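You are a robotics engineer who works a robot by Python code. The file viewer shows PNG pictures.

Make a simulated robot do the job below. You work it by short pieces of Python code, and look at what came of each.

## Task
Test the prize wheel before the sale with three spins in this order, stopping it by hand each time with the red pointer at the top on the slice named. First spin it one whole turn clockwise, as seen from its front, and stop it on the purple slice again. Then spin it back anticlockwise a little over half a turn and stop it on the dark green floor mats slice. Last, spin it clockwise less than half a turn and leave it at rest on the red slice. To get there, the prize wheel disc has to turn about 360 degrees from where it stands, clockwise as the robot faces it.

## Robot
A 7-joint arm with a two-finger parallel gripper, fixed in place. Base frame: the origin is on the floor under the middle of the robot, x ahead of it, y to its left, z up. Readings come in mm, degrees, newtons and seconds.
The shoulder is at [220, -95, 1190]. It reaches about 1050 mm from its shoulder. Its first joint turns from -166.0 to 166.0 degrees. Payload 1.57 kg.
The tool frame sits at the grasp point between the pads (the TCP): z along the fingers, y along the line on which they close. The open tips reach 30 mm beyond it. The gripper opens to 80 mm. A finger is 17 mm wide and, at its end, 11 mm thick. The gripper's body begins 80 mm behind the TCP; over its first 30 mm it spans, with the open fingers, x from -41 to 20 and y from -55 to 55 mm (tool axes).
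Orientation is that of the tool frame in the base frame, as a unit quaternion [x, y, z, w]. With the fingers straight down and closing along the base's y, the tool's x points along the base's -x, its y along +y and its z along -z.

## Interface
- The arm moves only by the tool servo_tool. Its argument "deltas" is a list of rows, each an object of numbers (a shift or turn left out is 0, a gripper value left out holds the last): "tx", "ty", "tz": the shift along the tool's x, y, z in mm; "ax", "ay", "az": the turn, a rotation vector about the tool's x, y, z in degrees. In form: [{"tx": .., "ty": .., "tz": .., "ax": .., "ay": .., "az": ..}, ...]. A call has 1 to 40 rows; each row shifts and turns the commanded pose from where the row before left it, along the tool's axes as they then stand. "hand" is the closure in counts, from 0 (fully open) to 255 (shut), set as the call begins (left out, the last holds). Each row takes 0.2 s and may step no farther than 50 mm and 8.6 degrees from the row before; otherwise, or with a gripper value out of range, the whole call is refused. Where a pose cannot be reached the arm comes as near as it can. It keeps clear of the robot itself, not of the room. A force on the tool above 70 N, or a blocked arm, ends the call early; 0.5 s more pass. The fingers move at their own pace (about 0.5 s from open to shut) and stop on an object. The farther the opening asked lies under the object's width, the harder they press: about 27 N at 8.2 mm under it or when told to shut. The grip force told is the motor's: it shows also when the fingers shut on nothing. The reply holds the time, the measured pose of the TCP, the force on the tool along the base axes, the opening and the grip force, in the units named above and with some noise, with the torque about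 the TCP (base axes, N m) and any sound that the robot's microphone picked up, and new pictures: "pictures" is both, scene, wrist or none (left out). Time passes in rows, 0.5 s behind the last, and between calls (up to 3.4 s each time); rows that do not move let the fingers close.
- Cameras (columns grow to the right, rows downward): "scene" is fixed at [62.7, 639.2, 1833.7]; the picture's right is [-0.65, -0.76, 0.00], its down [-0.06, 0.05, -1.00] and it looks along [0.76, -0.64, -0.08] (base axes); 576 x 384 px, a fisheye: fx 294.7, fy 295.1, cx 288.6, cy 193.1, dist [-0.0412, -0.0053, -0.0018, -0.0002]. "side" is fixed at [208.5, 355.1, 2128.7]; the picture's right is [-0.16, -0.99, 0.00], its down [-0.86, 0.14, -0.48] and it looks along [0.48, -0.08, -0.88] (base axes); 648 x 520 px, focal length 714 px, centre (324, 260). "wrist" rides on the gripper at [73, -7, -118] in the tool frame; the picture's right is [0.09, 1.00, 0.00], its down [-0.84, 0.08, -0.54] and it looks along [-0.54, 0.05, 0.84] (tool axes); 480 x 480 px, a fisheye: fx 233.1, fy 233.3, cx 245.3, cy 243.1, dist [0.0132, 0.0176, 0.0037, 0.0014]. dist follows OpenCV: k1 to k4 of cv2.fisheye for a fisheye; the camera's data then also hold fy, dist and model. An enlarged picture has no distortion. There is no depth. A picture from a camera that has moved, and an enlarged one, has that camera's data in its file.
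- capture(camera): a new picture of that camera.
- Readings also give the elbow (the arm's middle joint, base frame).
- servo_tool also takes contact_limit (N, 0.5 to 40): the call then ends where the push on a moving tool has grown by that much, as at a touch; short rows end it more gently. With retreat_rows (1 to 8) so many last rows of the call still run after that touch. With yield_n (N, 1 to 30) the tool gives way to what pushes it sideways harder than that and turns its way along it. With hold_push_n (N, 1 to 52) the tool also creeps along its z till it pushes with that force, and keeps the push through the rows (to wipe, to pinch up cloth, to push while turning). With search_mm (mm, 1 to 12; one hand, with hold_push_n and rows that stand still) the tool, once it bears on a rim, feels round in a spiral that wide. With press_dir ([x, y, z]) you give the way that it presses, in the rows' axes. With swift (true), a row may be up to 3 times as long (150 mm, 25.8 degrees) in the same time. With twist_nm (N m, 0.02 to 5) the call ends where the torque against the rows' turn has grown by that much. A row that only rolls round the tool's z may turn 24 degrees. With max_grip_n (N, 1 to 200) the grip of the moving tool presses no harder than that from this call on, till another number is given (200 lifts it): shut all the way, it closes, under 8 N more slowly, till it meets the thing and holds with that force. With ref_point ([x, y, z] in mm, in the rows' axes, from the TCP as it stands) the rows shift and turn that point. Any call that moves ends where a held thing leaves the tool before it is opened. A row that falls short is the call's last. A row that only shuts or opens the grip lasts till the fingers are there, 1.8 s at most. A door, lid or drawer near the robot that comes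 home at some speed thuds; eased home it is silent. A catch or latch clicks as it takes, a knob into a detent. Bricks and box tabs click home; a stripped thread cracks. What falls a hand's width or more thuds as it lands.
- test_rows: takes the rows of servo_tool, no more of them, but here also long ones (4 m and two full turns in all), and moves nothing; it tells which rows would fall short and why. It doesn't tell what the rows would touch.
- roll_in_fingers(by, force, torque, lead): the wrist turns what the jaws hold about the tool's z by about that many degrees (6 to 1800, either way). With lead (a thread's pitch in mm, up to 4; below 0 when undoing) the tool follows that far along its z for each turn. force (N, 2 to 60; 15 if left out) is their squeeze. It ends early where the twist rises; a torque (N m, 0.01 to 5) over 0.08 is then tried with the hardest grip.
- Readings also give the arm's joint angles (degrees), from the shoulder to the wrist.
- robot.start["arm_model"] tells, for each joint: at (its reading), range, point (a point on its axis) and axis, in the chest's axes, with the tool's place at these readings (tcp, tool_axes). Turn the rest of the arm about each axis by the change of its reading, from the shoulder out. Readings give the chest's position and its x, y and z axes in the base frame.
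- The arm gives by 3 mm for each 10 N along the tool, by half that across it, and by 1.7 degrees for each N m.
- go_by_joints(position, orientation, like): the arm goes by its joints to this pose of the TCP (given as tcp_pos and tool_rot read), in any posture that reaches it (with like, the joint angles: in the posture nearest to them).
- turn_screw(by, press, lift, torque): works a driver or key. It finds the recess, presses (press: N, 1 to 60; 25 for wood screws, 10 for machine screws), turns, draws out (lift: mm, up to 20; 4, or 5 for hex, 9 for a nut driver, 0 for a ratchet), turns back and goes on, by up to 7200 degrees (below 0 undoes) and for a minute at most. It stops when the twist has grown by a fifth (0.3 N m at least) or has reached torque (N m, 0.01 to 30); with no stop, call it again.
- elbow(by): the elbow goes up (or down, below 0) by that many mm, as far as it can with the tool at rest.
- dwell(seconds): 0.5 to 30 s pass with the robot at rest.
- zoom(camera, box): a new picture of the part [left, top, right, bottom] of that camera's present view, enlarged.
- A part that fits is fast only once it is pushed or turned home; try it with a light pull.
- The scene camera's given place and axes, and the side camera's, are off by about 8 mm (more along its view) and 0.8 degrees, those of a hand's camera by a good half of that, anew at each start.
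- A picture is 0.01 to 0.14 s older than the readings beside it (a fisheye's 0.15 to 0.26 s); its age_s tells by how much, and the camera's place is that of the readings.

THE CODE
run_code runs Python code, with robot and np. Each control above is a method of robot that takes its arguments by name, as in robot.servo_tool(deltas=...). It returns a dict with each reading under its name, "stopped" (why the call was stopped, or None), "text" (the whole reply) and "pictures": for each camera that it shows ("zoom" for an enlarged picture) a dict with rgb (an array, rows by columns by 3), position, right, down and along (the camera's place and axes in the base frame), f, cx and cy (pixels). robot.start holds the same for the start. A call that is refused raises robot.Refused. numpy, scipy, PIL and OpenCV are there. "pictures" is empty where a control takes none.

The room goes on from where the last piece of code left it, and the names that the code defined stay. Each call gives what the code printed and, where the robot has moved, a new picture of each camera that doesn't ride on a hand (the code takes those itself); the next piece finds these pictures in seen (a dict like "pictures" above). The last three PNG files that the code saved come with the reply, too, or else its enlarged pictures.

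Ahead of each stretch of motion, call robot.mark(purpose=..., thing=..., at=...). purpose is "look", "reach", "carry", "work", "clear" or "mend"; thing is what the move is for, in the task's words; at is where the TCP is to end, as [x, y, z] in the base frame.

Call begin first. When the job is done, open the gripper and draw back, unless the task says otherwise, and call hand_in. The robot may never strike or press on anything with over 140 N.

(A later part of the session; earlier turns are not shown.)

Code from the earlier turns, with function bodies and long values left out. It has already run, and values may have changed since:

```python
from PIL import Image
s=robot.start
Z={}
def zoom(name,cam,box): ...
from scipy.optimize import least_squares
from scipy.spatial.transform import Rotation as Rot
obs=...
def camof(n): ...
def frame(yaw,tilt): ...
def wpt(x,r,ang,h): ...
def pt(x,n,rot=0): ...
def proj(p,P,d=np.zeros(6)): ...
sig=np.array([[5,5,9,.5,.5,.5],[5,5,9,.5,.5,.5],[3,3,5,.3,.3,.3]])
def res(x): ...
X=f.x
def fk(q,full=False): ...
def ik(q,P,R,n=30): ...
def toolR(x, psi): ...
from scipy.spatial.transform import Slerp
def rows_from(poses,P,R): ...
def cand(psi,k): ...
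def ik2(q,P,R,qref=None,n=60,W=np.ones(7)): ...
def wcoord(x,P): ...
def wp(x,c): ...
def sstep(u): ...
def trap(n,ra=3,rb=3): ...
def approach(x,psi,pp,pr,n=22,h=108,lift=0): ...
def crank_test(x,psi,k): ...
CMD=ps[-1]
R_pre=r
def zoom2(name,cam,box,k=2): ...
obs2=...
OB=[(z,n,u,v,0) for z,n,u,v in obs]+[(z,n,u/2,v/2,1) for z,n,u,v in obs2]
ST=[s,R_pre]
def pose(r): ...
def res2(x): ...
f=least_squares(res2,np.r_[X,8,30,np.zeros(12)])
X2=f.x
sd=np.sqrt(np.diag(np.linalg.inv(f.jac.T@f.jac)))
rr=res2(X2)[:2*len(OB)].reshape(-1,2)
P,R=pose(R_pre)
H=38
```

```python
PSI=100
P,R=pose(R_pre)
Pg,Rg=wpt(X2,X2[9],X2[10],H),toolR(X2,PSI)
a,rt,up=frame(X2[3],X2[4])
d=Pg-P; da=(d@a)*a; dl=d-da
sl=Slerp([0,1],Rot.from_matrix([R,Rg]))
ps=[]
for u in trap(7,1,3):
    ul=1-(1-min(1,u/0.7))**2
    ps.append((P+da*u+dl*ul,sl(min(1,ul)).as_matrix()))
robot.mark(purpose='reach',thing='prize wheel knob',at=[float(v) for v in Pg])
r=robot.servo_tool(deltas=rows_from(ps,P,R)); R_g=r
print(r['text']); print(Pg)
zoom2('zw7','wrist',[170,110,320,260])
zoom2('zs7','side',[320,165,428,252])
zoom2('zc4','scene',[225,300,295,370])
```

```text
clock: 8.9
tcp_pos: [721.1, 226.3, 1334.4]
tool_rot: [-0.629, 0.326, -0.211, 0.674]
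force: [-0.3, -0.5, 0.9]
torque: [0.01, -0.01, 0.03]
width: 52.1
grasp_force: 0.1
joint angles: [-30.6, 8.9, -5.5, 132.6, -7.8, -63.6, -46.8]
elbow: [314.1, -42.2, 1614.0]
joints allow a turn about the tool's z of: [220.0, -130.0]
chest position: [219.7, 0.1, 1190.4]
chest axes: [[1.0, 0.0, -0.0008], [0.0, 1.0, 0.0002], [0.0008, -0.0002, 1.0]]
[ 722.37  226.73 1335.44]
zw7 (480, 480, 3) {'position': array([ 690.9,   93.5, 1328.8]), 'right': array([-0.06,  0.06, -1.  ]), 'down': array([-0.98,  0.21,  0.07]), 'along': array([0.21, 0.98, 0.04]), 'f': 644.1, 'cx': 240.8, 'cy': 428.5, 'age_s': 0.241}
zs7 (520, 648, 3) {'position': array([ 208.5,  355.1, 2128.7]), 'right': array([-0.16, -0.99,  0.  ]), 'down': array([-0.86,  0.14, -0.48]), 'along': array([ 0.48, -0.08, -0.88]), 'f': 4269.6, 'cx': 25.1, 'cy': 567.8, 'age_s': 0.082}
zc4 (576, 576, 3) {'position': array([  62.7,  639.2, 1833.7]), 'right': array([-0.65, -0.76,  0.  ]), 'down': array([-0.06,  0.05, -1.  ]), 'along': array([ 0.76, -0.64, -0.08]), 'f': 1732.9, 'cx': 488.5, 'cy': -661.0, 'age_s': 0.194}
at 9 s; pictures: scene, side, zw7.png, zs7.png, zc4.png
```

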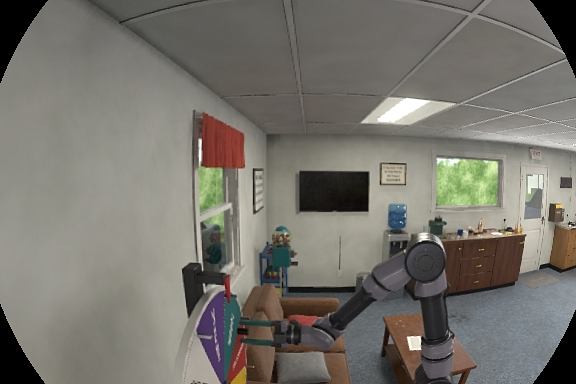

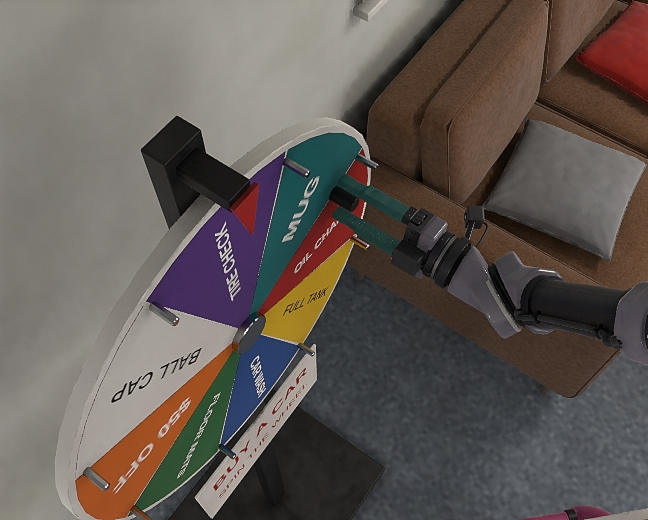

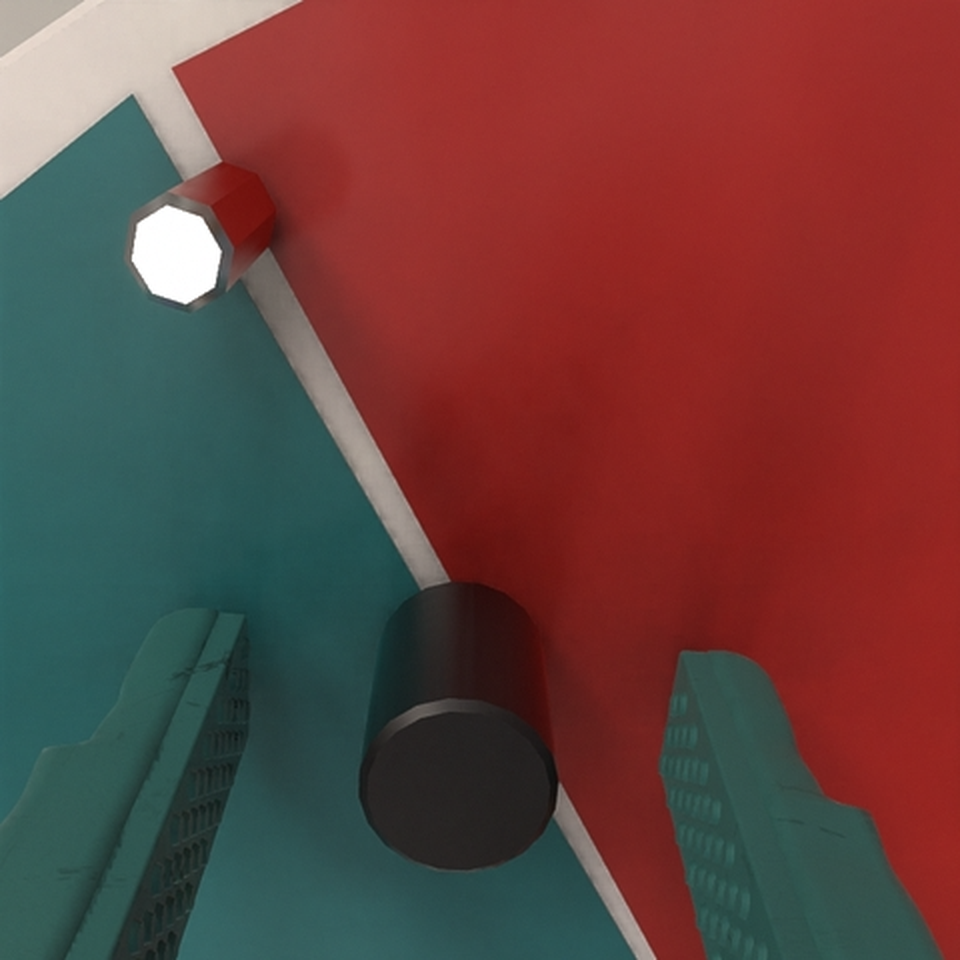

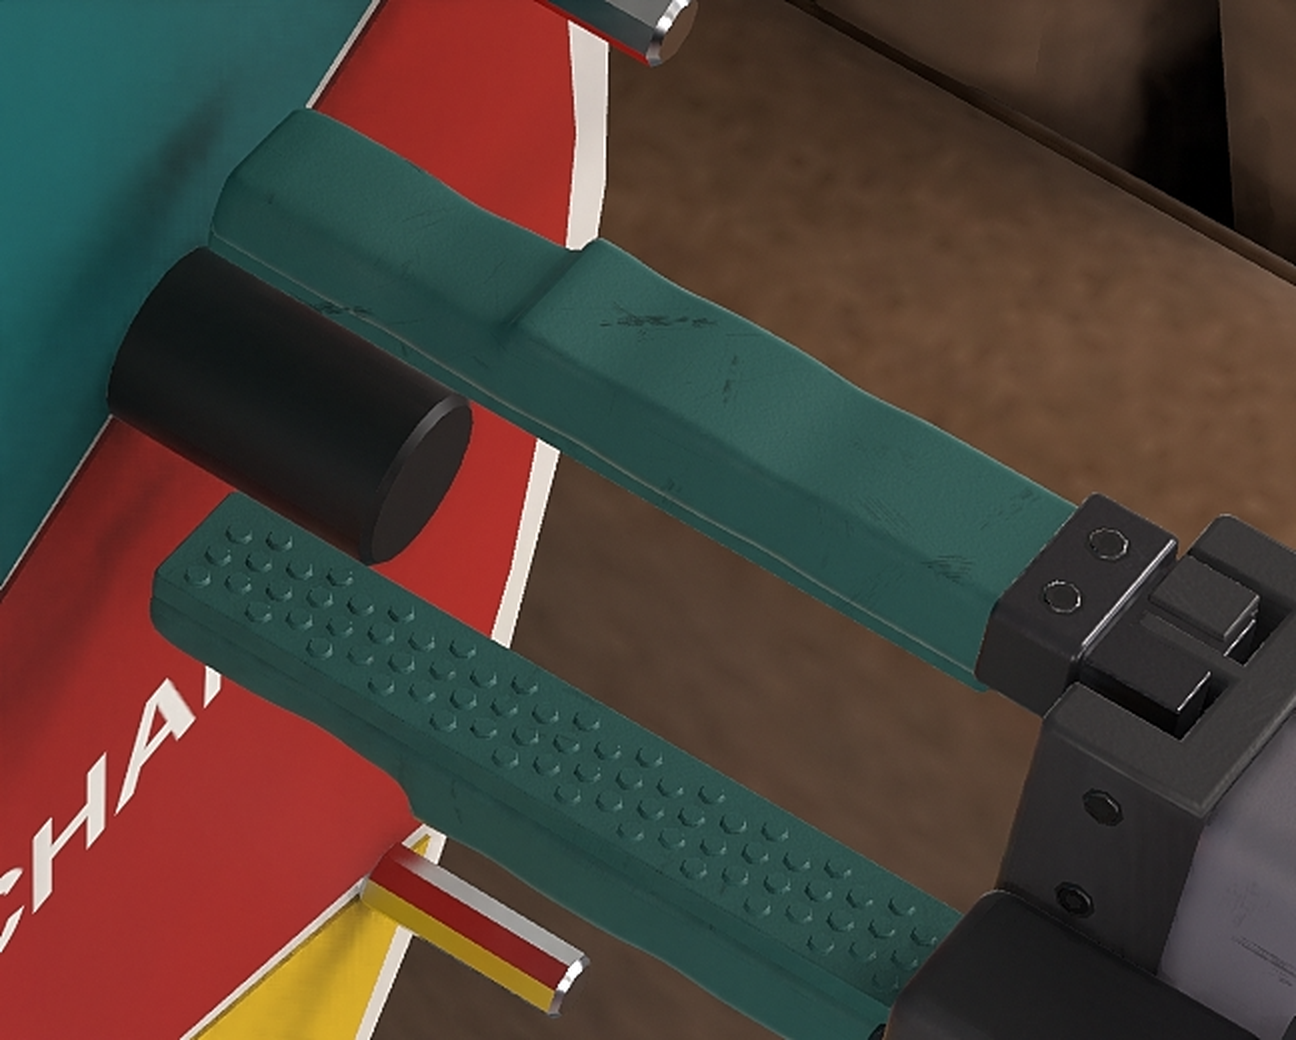

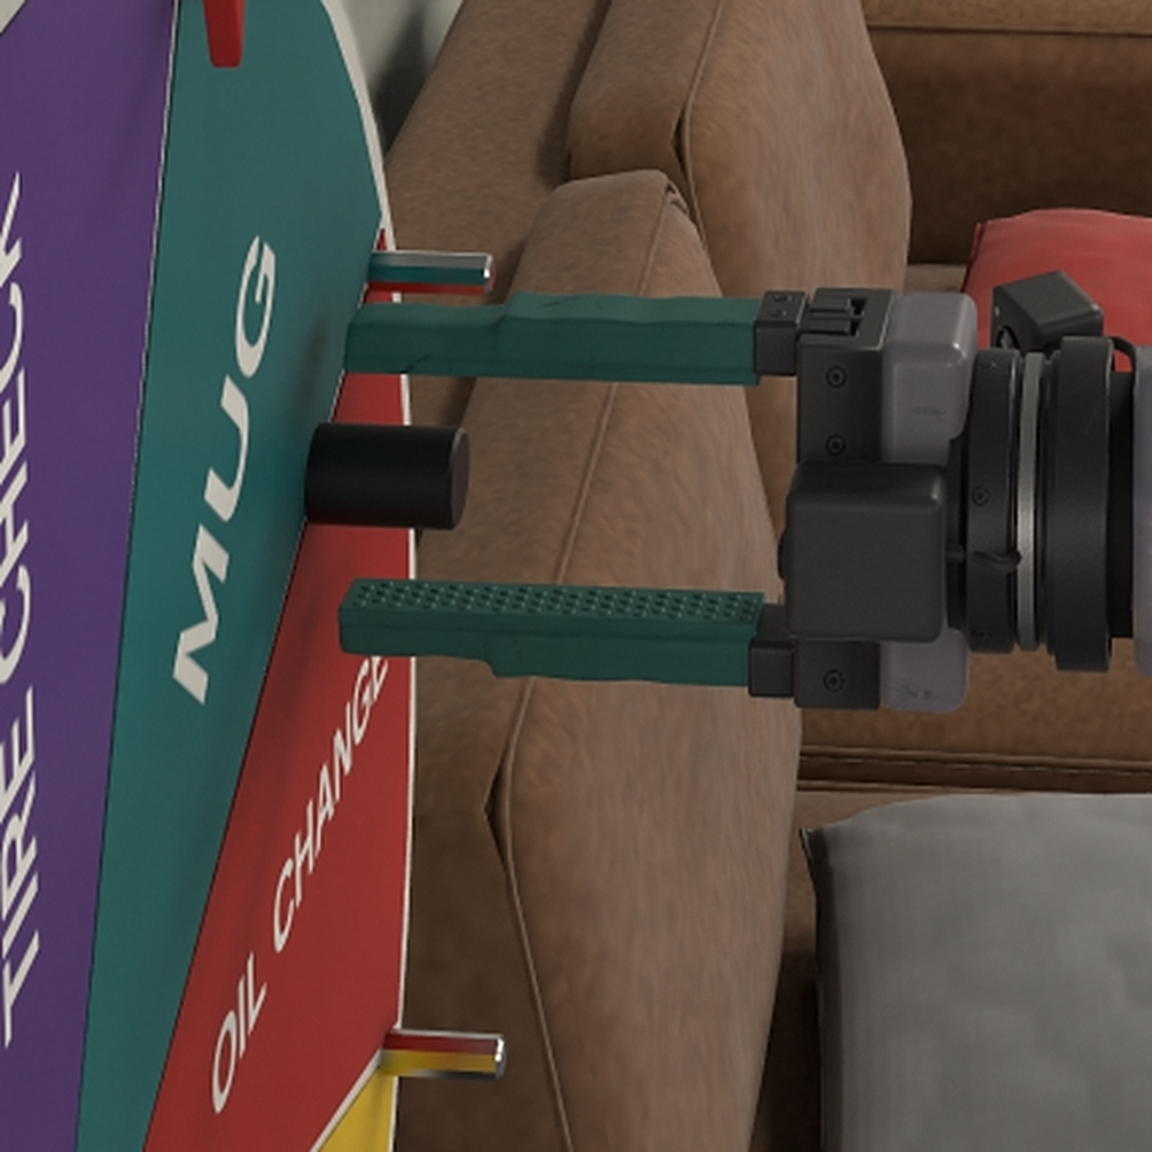

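```python
obs3=[('zw7','t1',177,255),('zw7','kt',458,791),('zw7','f+-',245,615),('zw7','f++',681,652),
('zs7','kt',420,481),('zs7','t2',571,987),('zs7','f++',231,492),('zs7','f-+',157,568),('zs7','f--',209,247),
('zc4','kt',459,478),('zc4','f++',354,579),('zc4','f-+',341,605),('zc4','f--',346,371)]
OB+= [(z,n,u/2,v/2,2) for z,n,u,v in obs3]; ST.append(R_g)
f=least_squares(res2,np.r_[X2,np.zeros(6)]); X3=f.x
sd=np.sqrt(np.diag(np.linalg.inv(f.jac.T@f.jac)))
for n,a_,b in zip('cx cy cz yaw tilt Rpeg phase Lpeg hubh Rk angk Lk Rptr hptr angptr'.split(),X3,sd): print(n,round(a_,2),round(b,2))
print(X3[15:33].reshape(3,6),X3[33:35],X3[35:].reshape(-1,6)); print(f.cost)
rr=res2(X3)[:2*len(OB)].reshape(-1,2)
print([(o[0],o[1],e.round(1)) for o,e in zip(OB,rr) if np.abs(e).max()>1.3])
P,R=pose(R_g); print('knob tip in tool',R.T@(pt(X3,'kt')-P),'base',R.T@(pt(X3,'kb')-P))
c=wcoord(X3,P); print('tcp r',np.hypot(*c[:2]),'ang',np.degrees(np.arctan2(c[0],c[1])),'h',c[2])
K=0.76
def spin_poses(x,th0,th1,n,ra=3,rb=4):
    out=[]; prev=th0
    for u in trap(n,ra,rb):
        th=th0+(th1-th0)*u
        sag=x[9]*(1-np.cos(np.radians(th-prev)/2)); prev=th
        out.append((wpt(x,x[9]+sag,x[10]+th,H),toolR(x,PSI+K*th)))
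    return out
rows=rows_from(spin_poses(X3,0,360,40),P,R)
print(max(np.linalg.norm([w['tx'],w['ty'],w['tz']]) for w in rows),max(np.linalg.norm([w['ax'],w['ay'],w['az']]) for w in rows),robot.test_rows(deltas=rows)['text'])
```

```text
cx 608.19 0.78
cy 393.2 0.86
cz 1251.62 0.78
yaw 45.1 0.14
tilt -0.08 0.12
Rpeg 272.91 0.86
phase 22.76 0.12
Lpeg 29.6 0.3
hubh 9.35 0.48
Rk 215.13 0.69
angk 67.19 0.14
Lk 33.89 0.32
Rptr 283.01 1.03
hptr 41.08 0.47
angptr 0.11 0.15
[[ -0.13  -4.6   15.97  -0.31  -0.02  -0.09]
 [  3.61   9.38 -13.54   0.23  -0.35  -0.15]
 [  1.94   2.35   0.91  -0.08   0.08  -0.31]] [ 7.73 30.32] [[ 0.25 -0.33 -0.2  -0.05 -0.03 -0.08]
 [-0.34 -0.06  0.23 -0.    0.12 -0.01]
 [ 0.09  0.4   0.19  0.04  0.   -0.01]]
45.715073779100315
[('zs1', 't2', array([-0. ,  1.5])), ('zs4', 'ptr', array([-1.8, -1.1])), ('zc1', 'ptr', array([0.2, 1.4])), ('zc2', 'ptr', array([1.8, 0.1])), ('zw3', 'f++', array([-1.7, -0.1])), ('zs6', 'f-+', array([ 0.7, -2. ])), ('zw7', 'f+-', array([2.9, 0.9]))]
knob tip in tool [ 0.4  -0.75  4.72] base [ 0.47 -0.82 38.61]
tcp r 214.39595609876753 ang 67.30180989030305 h 38.61498928555873
37.12359842116404 7.495890410958986 every row is in reach
at 9 s; pictures: scene, side
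```

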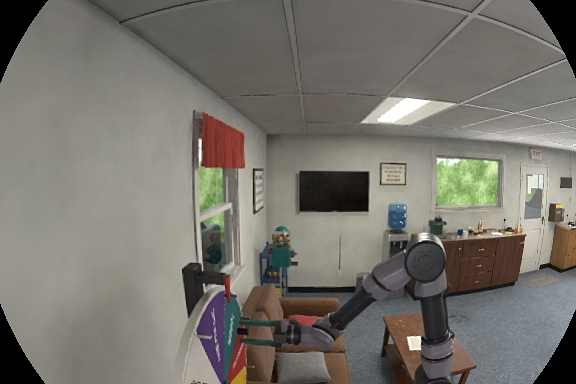

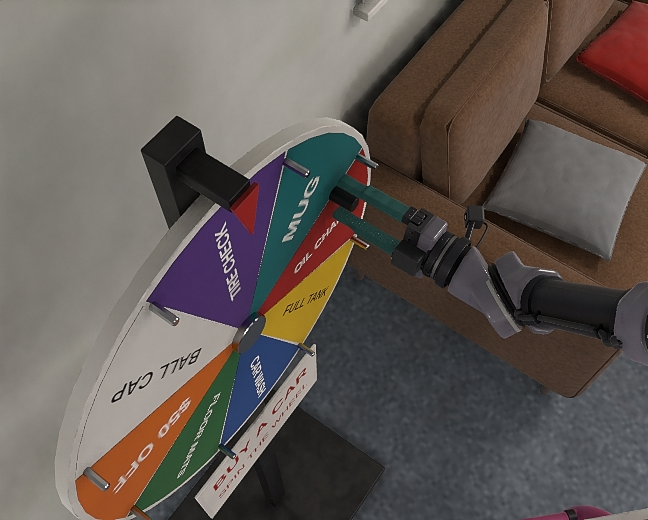

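```python
r=robot.servo_tool(deltas=[{}],hand=255,max_grip_n=11,pictures='wrist'); R_c=r
print(r['text'])
Image.fromarray(r['pictures']['wrist']['rgb']).resize((960,960),Image.LANCZOS).save('w2.png')
Pm,Rm=pose(R_pre); Rcmd=CMD[1]@Rm.T@Rg; Pcmd=CMD[0]+CMD[1]@Rm.T@(Pg-Pm)
P,R=pose(R_c); print(Pcmd-P,np.degrees(Rot.from_matrix(R.T@Rcmd).as_rotvec()),np.degrees(Rot.from_matrix(R.T@Rg).as_rotvec()))
```

```text
clock: 11.1
tcp_pos: [721.8, 227.7, 1335.6]
tool_rot: [-0.628, 0.325, -0.212, 0.674]
force: [0.3, 1.7, 0.3]
mean force: [0.13, 0.19, -0.06]
torque: [0.07, -0.04, 0.01]
width: 21.5
grasp_force: 11.1
joint angles: [-30.5, 8.9, -5.5, 132.6, -7.7, -63.8, -46.7]
elbow: [314.1, -42.2, 1614.0]
joints allow a turn about the tool's z of: [220.0, -130.0]
chest position: [219.7, 0.1, 1190.4]
chest axes: [[1.0, 0.0, -0.0009], [0.0, 1.0, 0.0001], [0.0009, -0.0001, 1.0]]
[ 1.55  0.16 -2.03] [-0.08  0.04  0.  ] [0.01 0.06 0.1 ]
at 11 s; pictures: scene, side, w2.png
```

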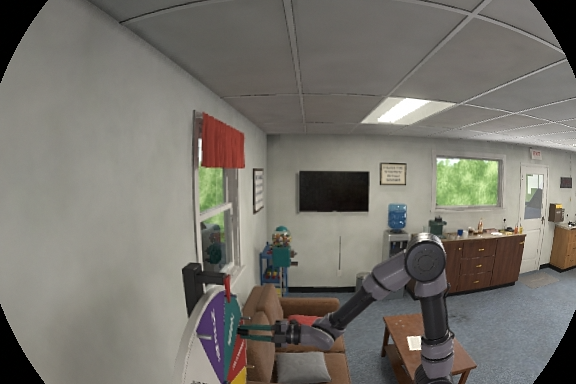

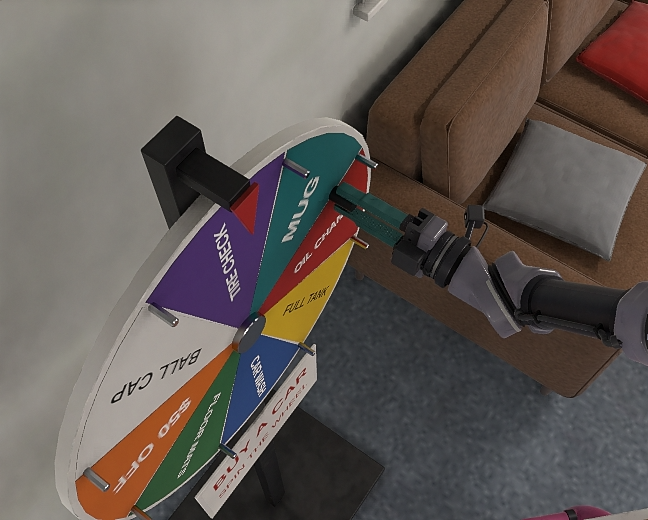

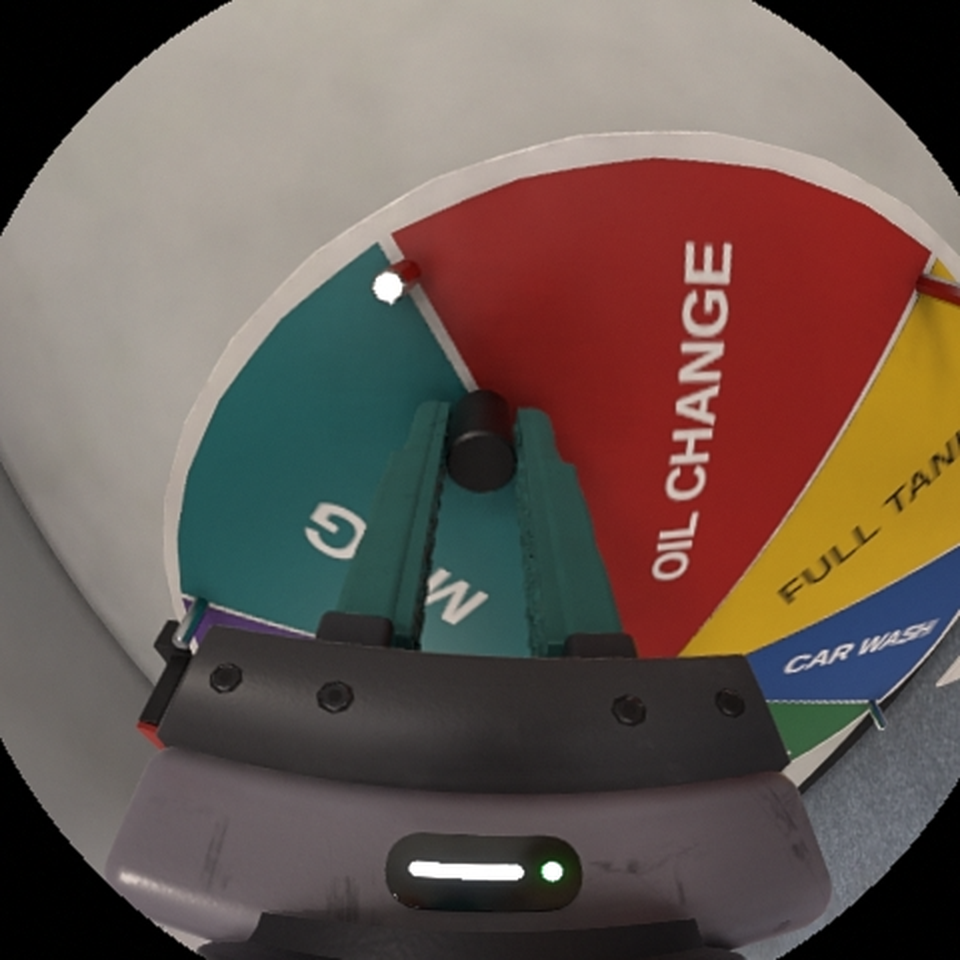

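```python
Pc=(Pg+np.array(R_g['tcp_pos'])+np.array(R_c['tcp_pos']))/3
ps=spin_poses(X3,0,360,40)
robot.mark(purpose='work',thing='prize wheel: one whole turn clockwise to the purple slice',at=[float(v) for v in ps[-1][0]])
r=robot.servo_tool(deltas=rows_from(ps,Pc,Rg)); print(r['stopped']); print(r['text'])
CUR=ps[-1]
r=robot.dwell(seconds=1.5); R_1=r; print(r['text']); print(CUR[0],Rot.from_matrix(CUR[1]).as_quat())
Image.fromarray(robot.capture(camera='wrist')['pictures']['wrist']['rgb']).resize((960,960),Image.LANCZOS).save('w3.png')
zoom('zs8','side',[120,170,320,330])
zoom('zs9','side',[320,165,428,252])
```

```text
None
clock: 19.5
tcp_pos: [722.7, 225.2, 1336.4]
tool_rot: [0.681, 0.191, 0.616, -0.346]
force: [-2.4, 2.2, -1.1]
torque: [-0.02, 0.05, -0.09]
width: 21.6
grasp_force: 11.4
joint angles: [26.8, 99.9, 121.7, 132.6, 51.9, -77.8, 92.6]
elbow: [621.2, -261.9, 1138.5]
joints allow a turn about the tool's z of: [90.0, -360.0]
chest position: [220.7, -0.2, 1188.1]
chest axes: [[1.0, 0.0, -0.0009], [0.0, 1.0, 0.0005], [0.0009, -0.0005, 1.0]]
clock: 21.0
tcp_pos: [722.7, 225.2, 1336.4]
tool_rot: [0.681, 0.192, 0.616, -0.347]
force: [-2.3, 2.6, -1.4]
mean force: [-2.31, 2.13, -1.35]
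torque: [0.02, -0.04, -0.04]
width: 21.5
grasp_force: 10.9
joint angles: [26.9, 99.8, 121.7, 132.6, 51.9, -77.8, 92.6]
elbow: [621.2, -261.9, 1138.5]
chest position: [220.8, -0.1, 1188.1]
chest axes: [[1.0, 0.0, -0.001], [0.0, 1.0, 0.0004], [0.001, -0.0004, 1.0]]
[ 721.92  226.35 1335.07] [ 0.68  0.19  0.62 -0.35]
zs8 (520, 648, 3) {'position': array([ 208.5,  355.1, 2128.7]), 'right': array([-0.16, -0.99,  0.  ]), 'down': array([-0.86,  0.14, -0.48]), 'along': array([ 0.48, -0.08, -0.88]), 'f': 2314.5, 'cx': 661.0, 'cy': 292.4, 'age_s': 0.105}
zs9 (520, 648, 3) {'position': array([ 208.5,  355.1, 2128.7]), 'right': array([-0.16, -0.99,  0.  ]), 'down': array([-0.86,  0.14, -0.48]), 'along': array([ 0.48, -0.08, -0.88]), 'f': 4269.6, 'cx': 25.1, 'cy': 567.8, 'age_s': 0.105}
at 21 s; pictures: scene, side, w3.png, zs8.png, zs9.png
```

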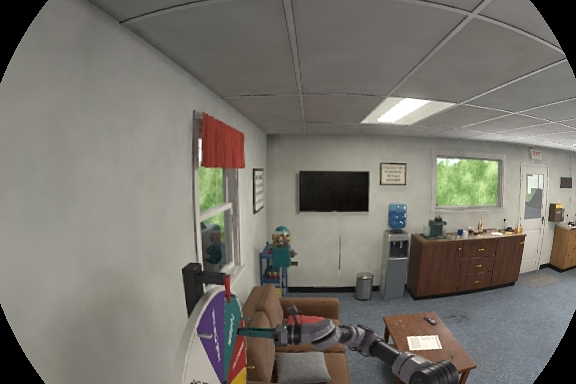

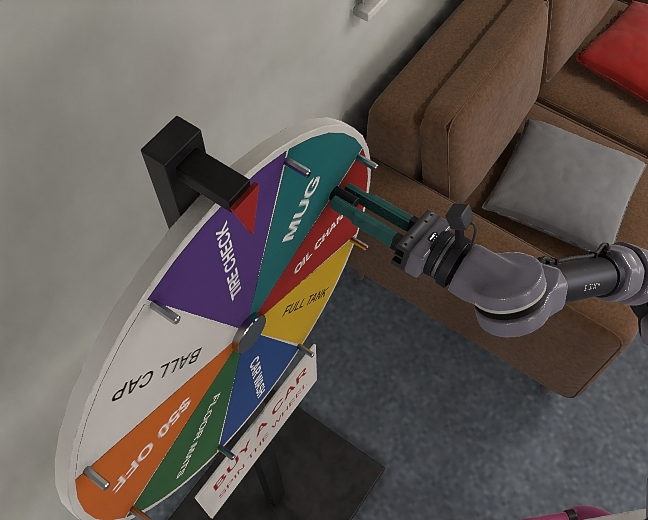

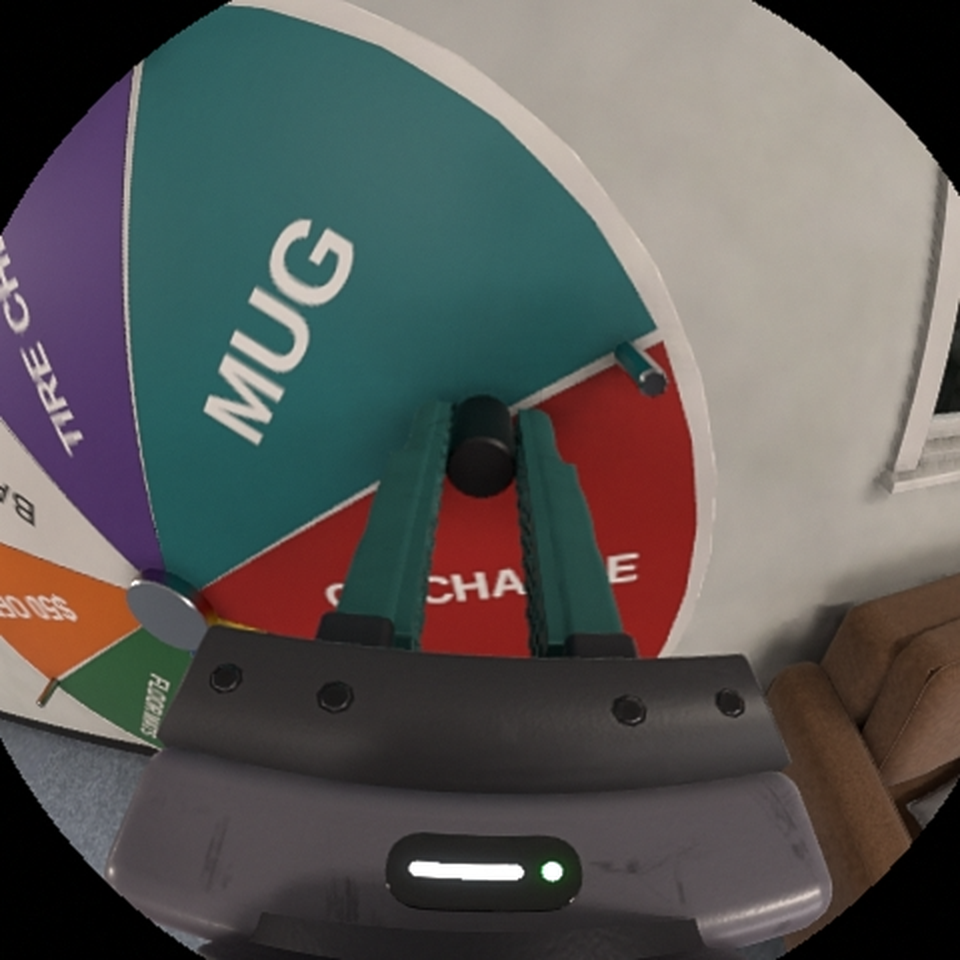

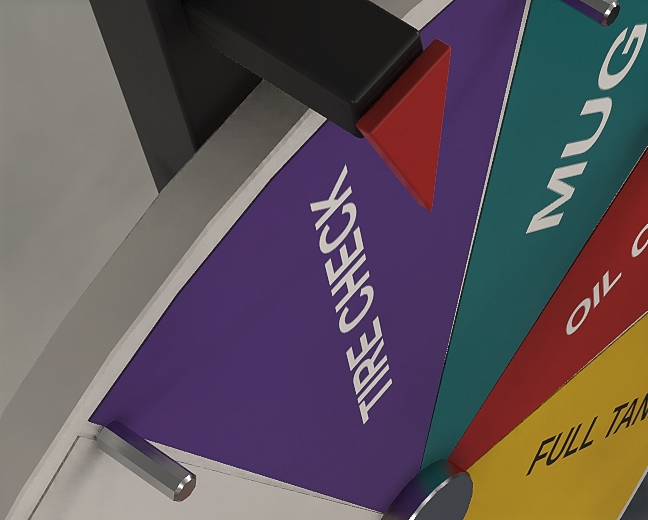

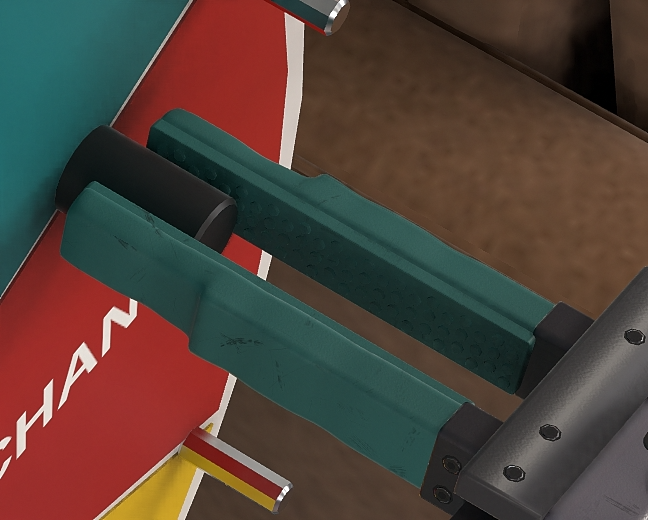

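```python
ps=spin_poses(X3,360,135,27)
rows=rows_from(ps,*CUR)
t=robot.test_rows(deltas=rows)['text']; print(t)
if t.startswith('every row'):
    robot.mark(purpose='work',thing='prize wheel: back anticlockwise to the dark green floor mats slice',at=[float(v) for v in ps[-1][0]])
    r=robot.servo_tool(deltas=rows); print(r['stopped']); print(r['text'])
    CUR=ps[-1]
    r=robot.dwell(seconds=1.5); R_2=r; print(r['text']); print(CUR[0],Rot.from_matrix(CUR[1]).as_quat())
    Image.fromarray(robot.capture(camera='wrist')['pictures']['wrist']['rgb']).resize((960,960),Image.LANCZOS).save('w4.png')
    zoom('zs10','side',[120,170,320,330])
```

```text
every row is in reach
None
clock: 26.7
tcp_pos: [524.3, 423.7, 1051.0]
tool_rot: [-0.139, 0.694, 0.394, 0.586]
force: [2.3, 0.8, -0.1]
torque: [0.02, 0.04, -0.1]
width: 21.8
grasp_force: 11.9
joint angles: [-33.9, 59.5, 37.9, 132.1, 53.1, -125.5, 36.0]
elbow: [534.8, 141.6, 1384.7]
joints allow a turn about the tool's z of: [220.0, -290.0]
chest position: [221.0, -0.8, 1189.2]
chest axes: [[1.0, 0.0, -0.001], [0.0, 1.0, -0.0004], [0.001, 0.0004, 1.0]]
clock: 28.2
tcp_pos: [524.0, 423.4, 1051.7]
tool_rot: [-0.139, 0.694, 0.394, 0.586]
force: [2.1, 0.6, 1.2]
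mean force: [1.51, 0.94, 1.07]
torque: [0.13, -0.05, 0.16]
width: 21.8
grasp_force: 12.1
joint angles: [-33.9, 59.5, 38.0, 132.1, 53.2, -125.5, 36.0]
elbow: [532.4, 144.1, 1381.8]
chest position: [220.9, -0.8, 1189.2]
chest axes: [[1.0, 0.0, -0.0009], [0.0, 1.0, -0.0004], [0.0009, 0.0004, 1.0]]
[ 523.61  423.46 1052.45] [-0.14  0.69  0.39  0.59]
zs10 (520, 648, 3) {'position': array([ 208.5,  355.1, 2128.7]), 'right': array([-0.16, -0.99,  0.  ]), 'down': array([-0.86,  0.14, -0.48]), 'along': array([ 0.48, -0.08, -0.88]), 'f': 2314.5, 'cx': 661.0, 'cy': 292.4, 'age_s': 0.089}
at 28 s; pictures: scene, side, w4.png, zs10.png
```

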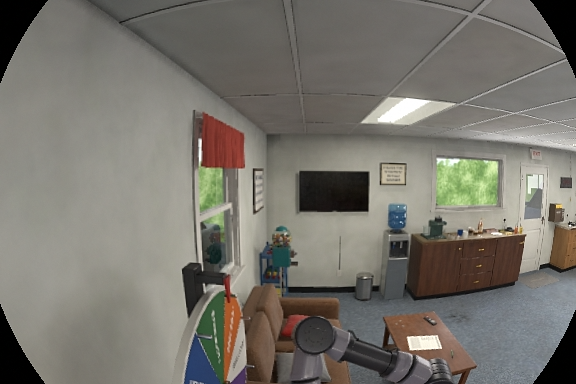

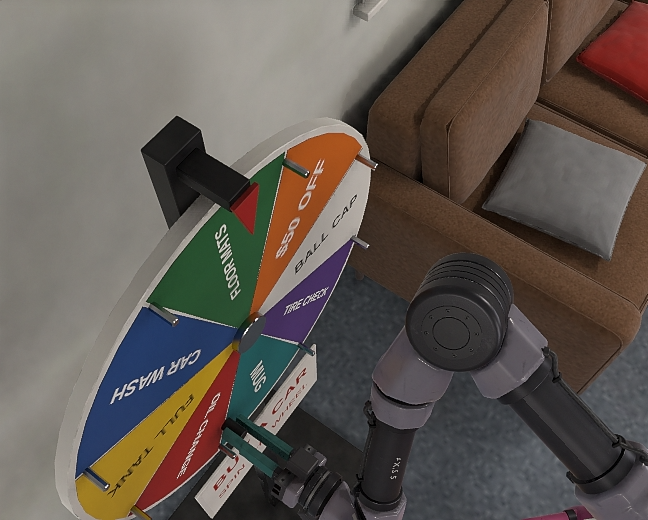

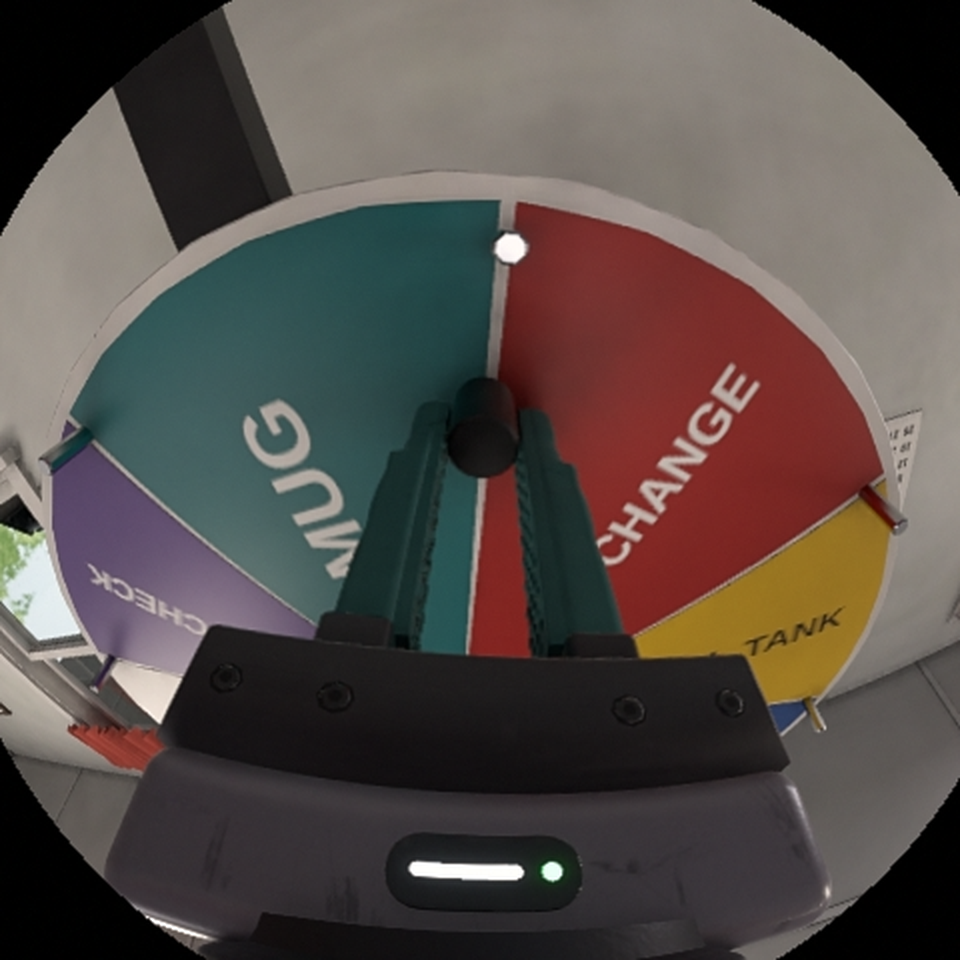

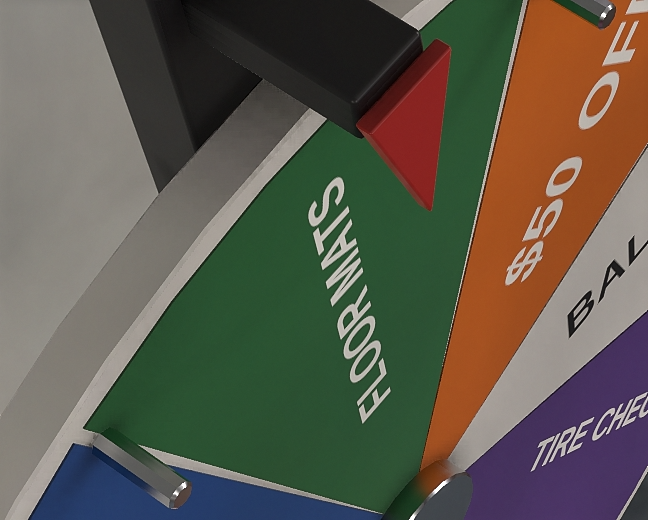

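```python
zoom2('zw8','wrist',[170,110,320,260])
zoom2('zs11','side',[195,395,303,482])
zoom2('zw9','wrist',[385,215,475,385])
```

```text
zw8 (480, 480, 3) {'position': array([426.5, 357.7, 982.2]), 'right': array([-0.67,  0.68,  0.3 ]), 'down': array([-0.21, -0.56,  0.8 ]), 'along': array([0.71, 0.48, 0.52]), 'f': 644.1, 'cx': 240.8, 'cy': 428.5, 'age_s': 0.215}
zs11 (520, 648, 3) {'position': array([ 208.5,  355.1, 2128.7]), 'right': array([-0.16, -0.99,  0.  ]), 'down': array([-0.86,  0.14, -0.48]), 'along': array([ 0.48, -0.08, -0.88]), 'f': 4269.6, 'cx': 772.3, 'cy': -806.9, 'age_s': 0.089}
zw9 (480, 480, 3) {'position': array([426.5, 357.7, 982.2]), 'right': array([-0.67,  0.68,  0.3 ]), 'down': array([-0.21, -0.56,  0.8 ]), 'along': array([0.71, 0.48, 0.52]), 'f': 396.8, 'cx': -228.0, 'cy': 68.9, 'age_s': 0.215}
at 28 s; pictures: zw8.png, zs11.png, zw9.png
```

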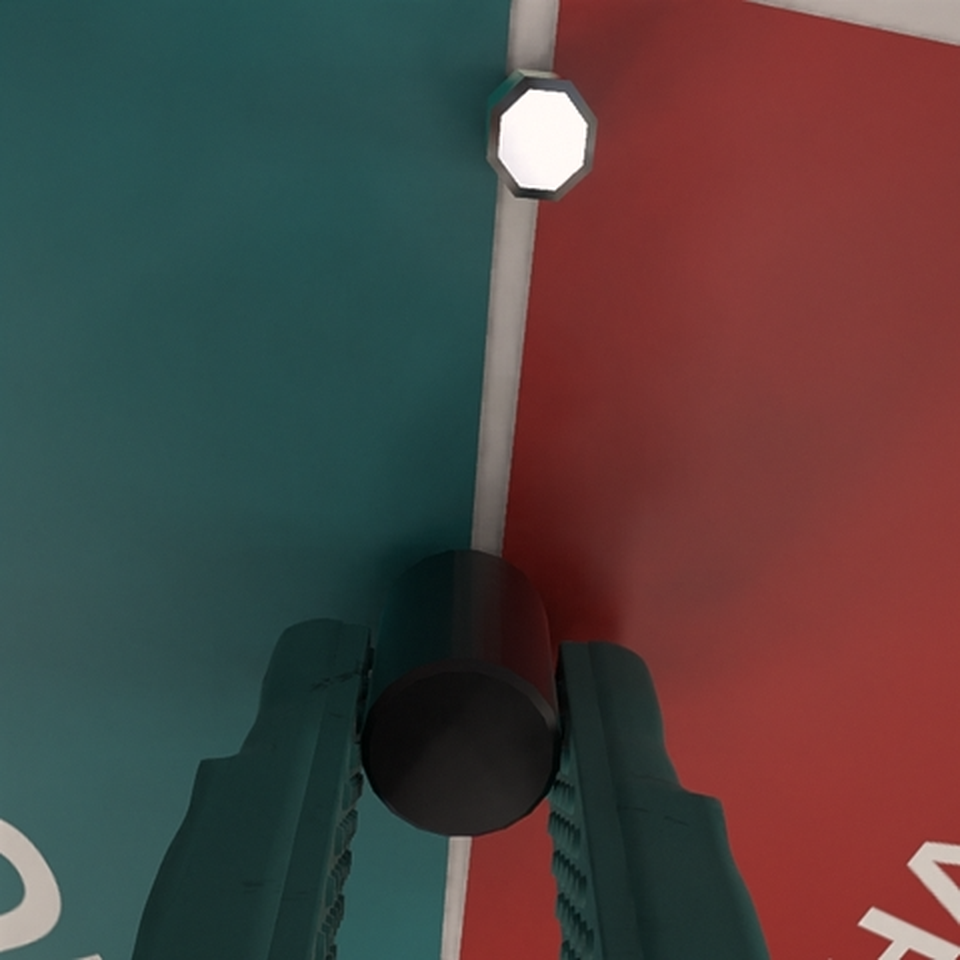

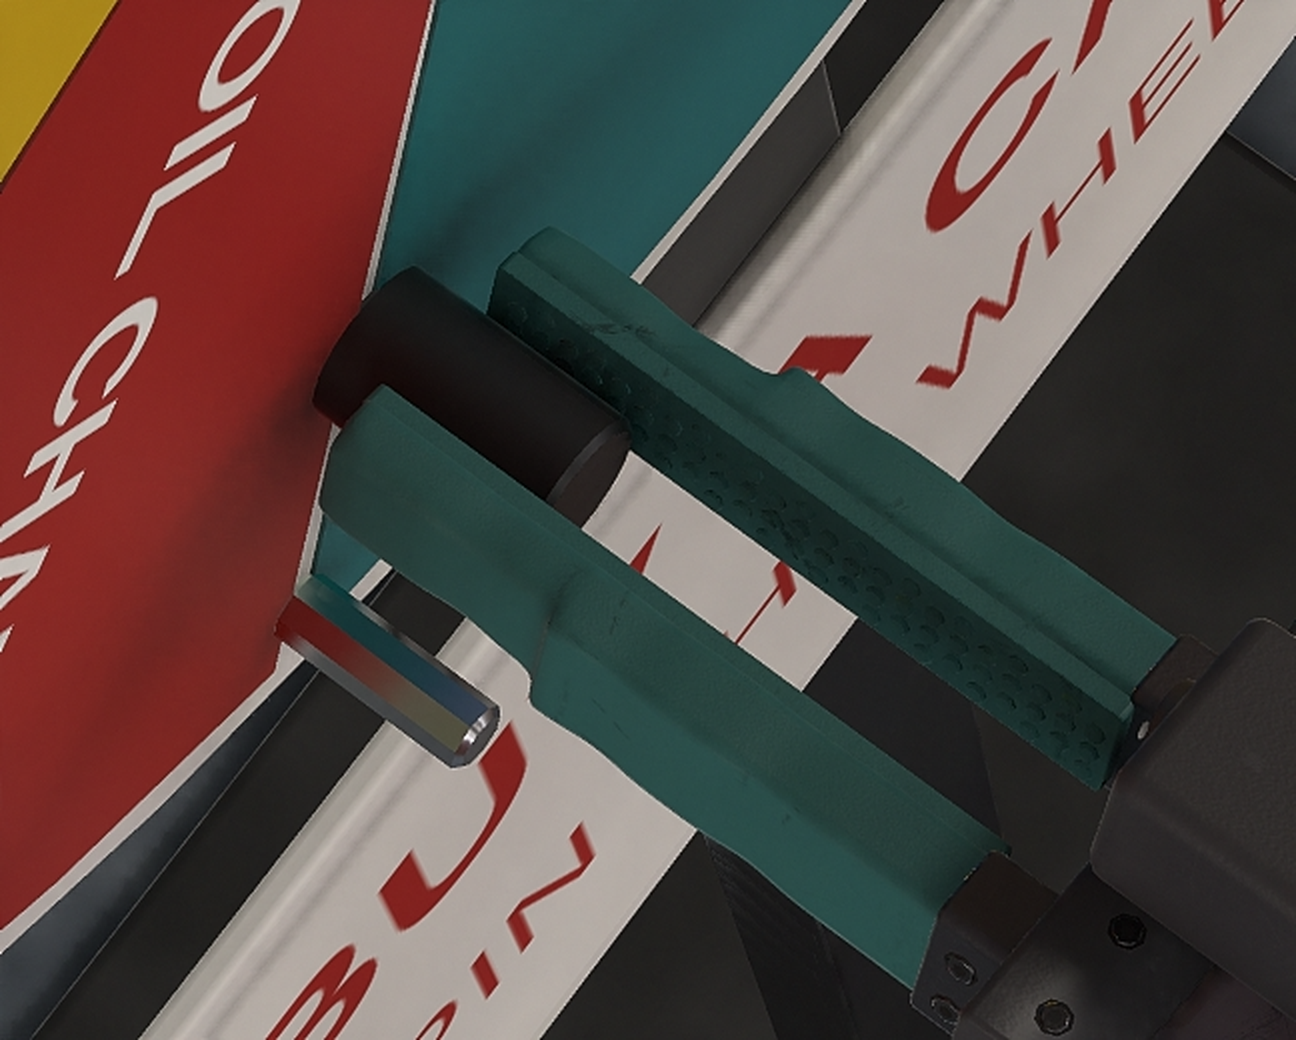

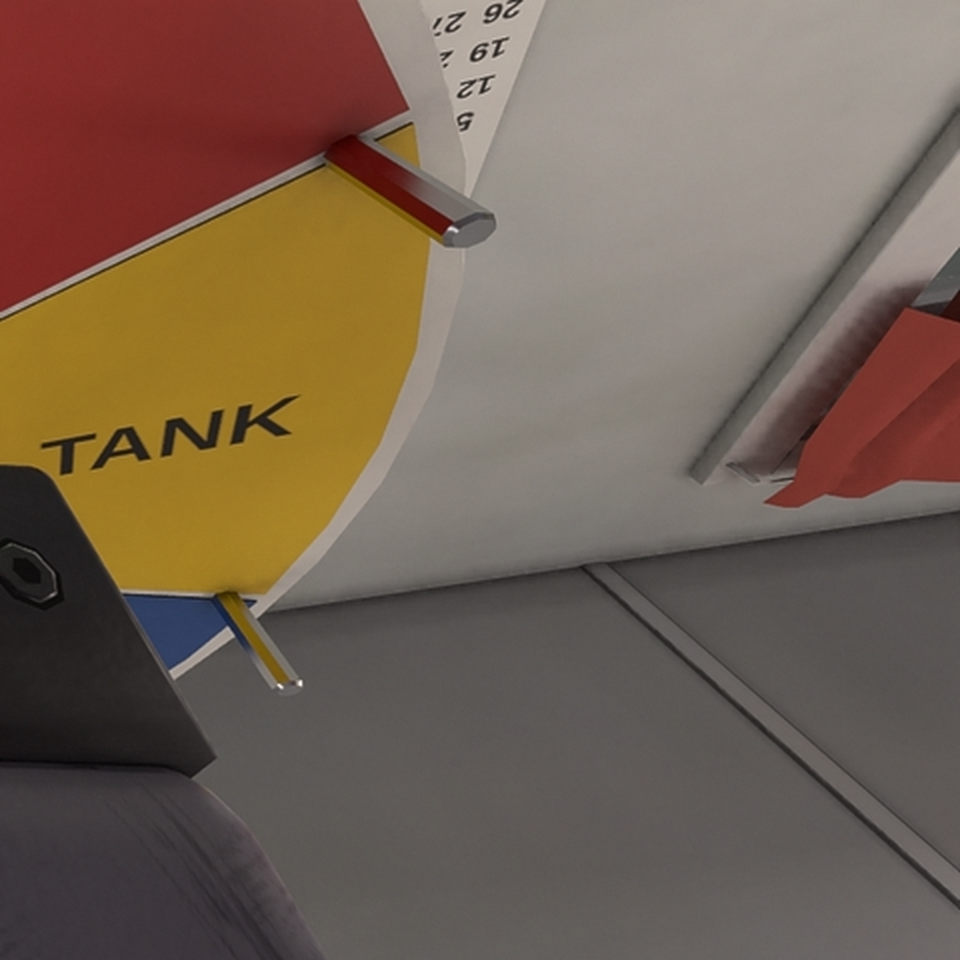

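```python
ps=[]
for i,u in enumerate(trap(18,3,4)):
    th=135+135*u
    dr=min(1,(i+1)/3)*(3.8*(1-u)+0.8*u)
    ps.append((wpt(X3,X3[9]+dr,X3[10]+th,H),toolR(X3,PSI+K*th)))
rows=rows_from(ps,*CUR)
t=robot.test_rows(deltas=rows+[{'tz':-110}])['text']; print(t)
if t.startswith('every row'):
    robot.mark(purpose='work',thing='prize wheel: clockwise to the red slice',at=[float(v) for v in ps[-1][0]])
    r=robot.servo_tool(deltas=rows); print(r['stopped']); print(r['text'])
    CUR=ps[-1]
    r=robot.dwell(seconds=1.0); R_3=r; print(r['text']); print(CUR[0],Rot.from_matrix(CUR[1]).as_quat())
    Image.fromarray(robot.capture(camera='wrist')['pictures']['wrist']['rgb']).resize((960,960),Image.LANCZOS).save('w5.png')
    zoom('zs12','side',[120,170,320,330])
```

```text
every row is in reach
None
clock: 32.1
tcp_pos: [523.7, 424.1, 1451.1]
tool_rot: [0.459, 0.54, 0.703, 0.06]
force: [-0.5, -3.3, -1.6]
torque: [0.06, -0.02, -0.15]
width: 21.6
grasp_force: 10.9
joint angles: [2.5, 51.1, 109.0, 122.2, 69.5, -94.7, 70.9]
elbow: [552.3, -71.9, 1472.5]
joints allow a turn about the tool's z of: [140.0, -360.0]
chest position: [220.3, -1.2, 1189.3]
chest axes: [[1.0, 0.0, -0.0009], [0.0, 1.0, 0.0002], [0.0009, -0.0002, 1.0]]
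clock: 33.1
tcp_pos: [523.6, 424.1, 1451.1]
tool_rot: [0.459, 0.54, 0.703, 0.06]
force: [-1.2, -3.0, -1.7]
mean force: [-1.44, -2.26, -1.31]
torque: [0.05, -0.02, -0.16]
width: 21.6
grasp_force: 11.1
joint angles: [2.5, 51.1, 108.9, 122.2, 69.5, -94.7, 70.9]
elbow: [552.3, -71.9, 1472.5]
chest position: [220.3, -1.1, 1189.3]
chest axes: [[1.0, 0.0, -0.0009], [0.0, 1.0, 0.0002], [0.0009, -0.0002, 1.0]]
[ 522.27  425.56 1450.71] [0.46 0.54 0.7  0.06]
zs12 (520, 648, 3) {'position': array([ 208.5,  355.1, 2128.7]), 'right': array([-0.16, -0.99,  0.  ]), 'down': array([-0.86,  0.14, -0.48]), 'along': array([ 0.48, -0.08, -0.88]), 'f': 2314.5, 'cx': 661.0, 'cy': 292.4, 'age_s': 0.095}
at 33 s; pictures: scene, side, w5.png, zs12.png
```

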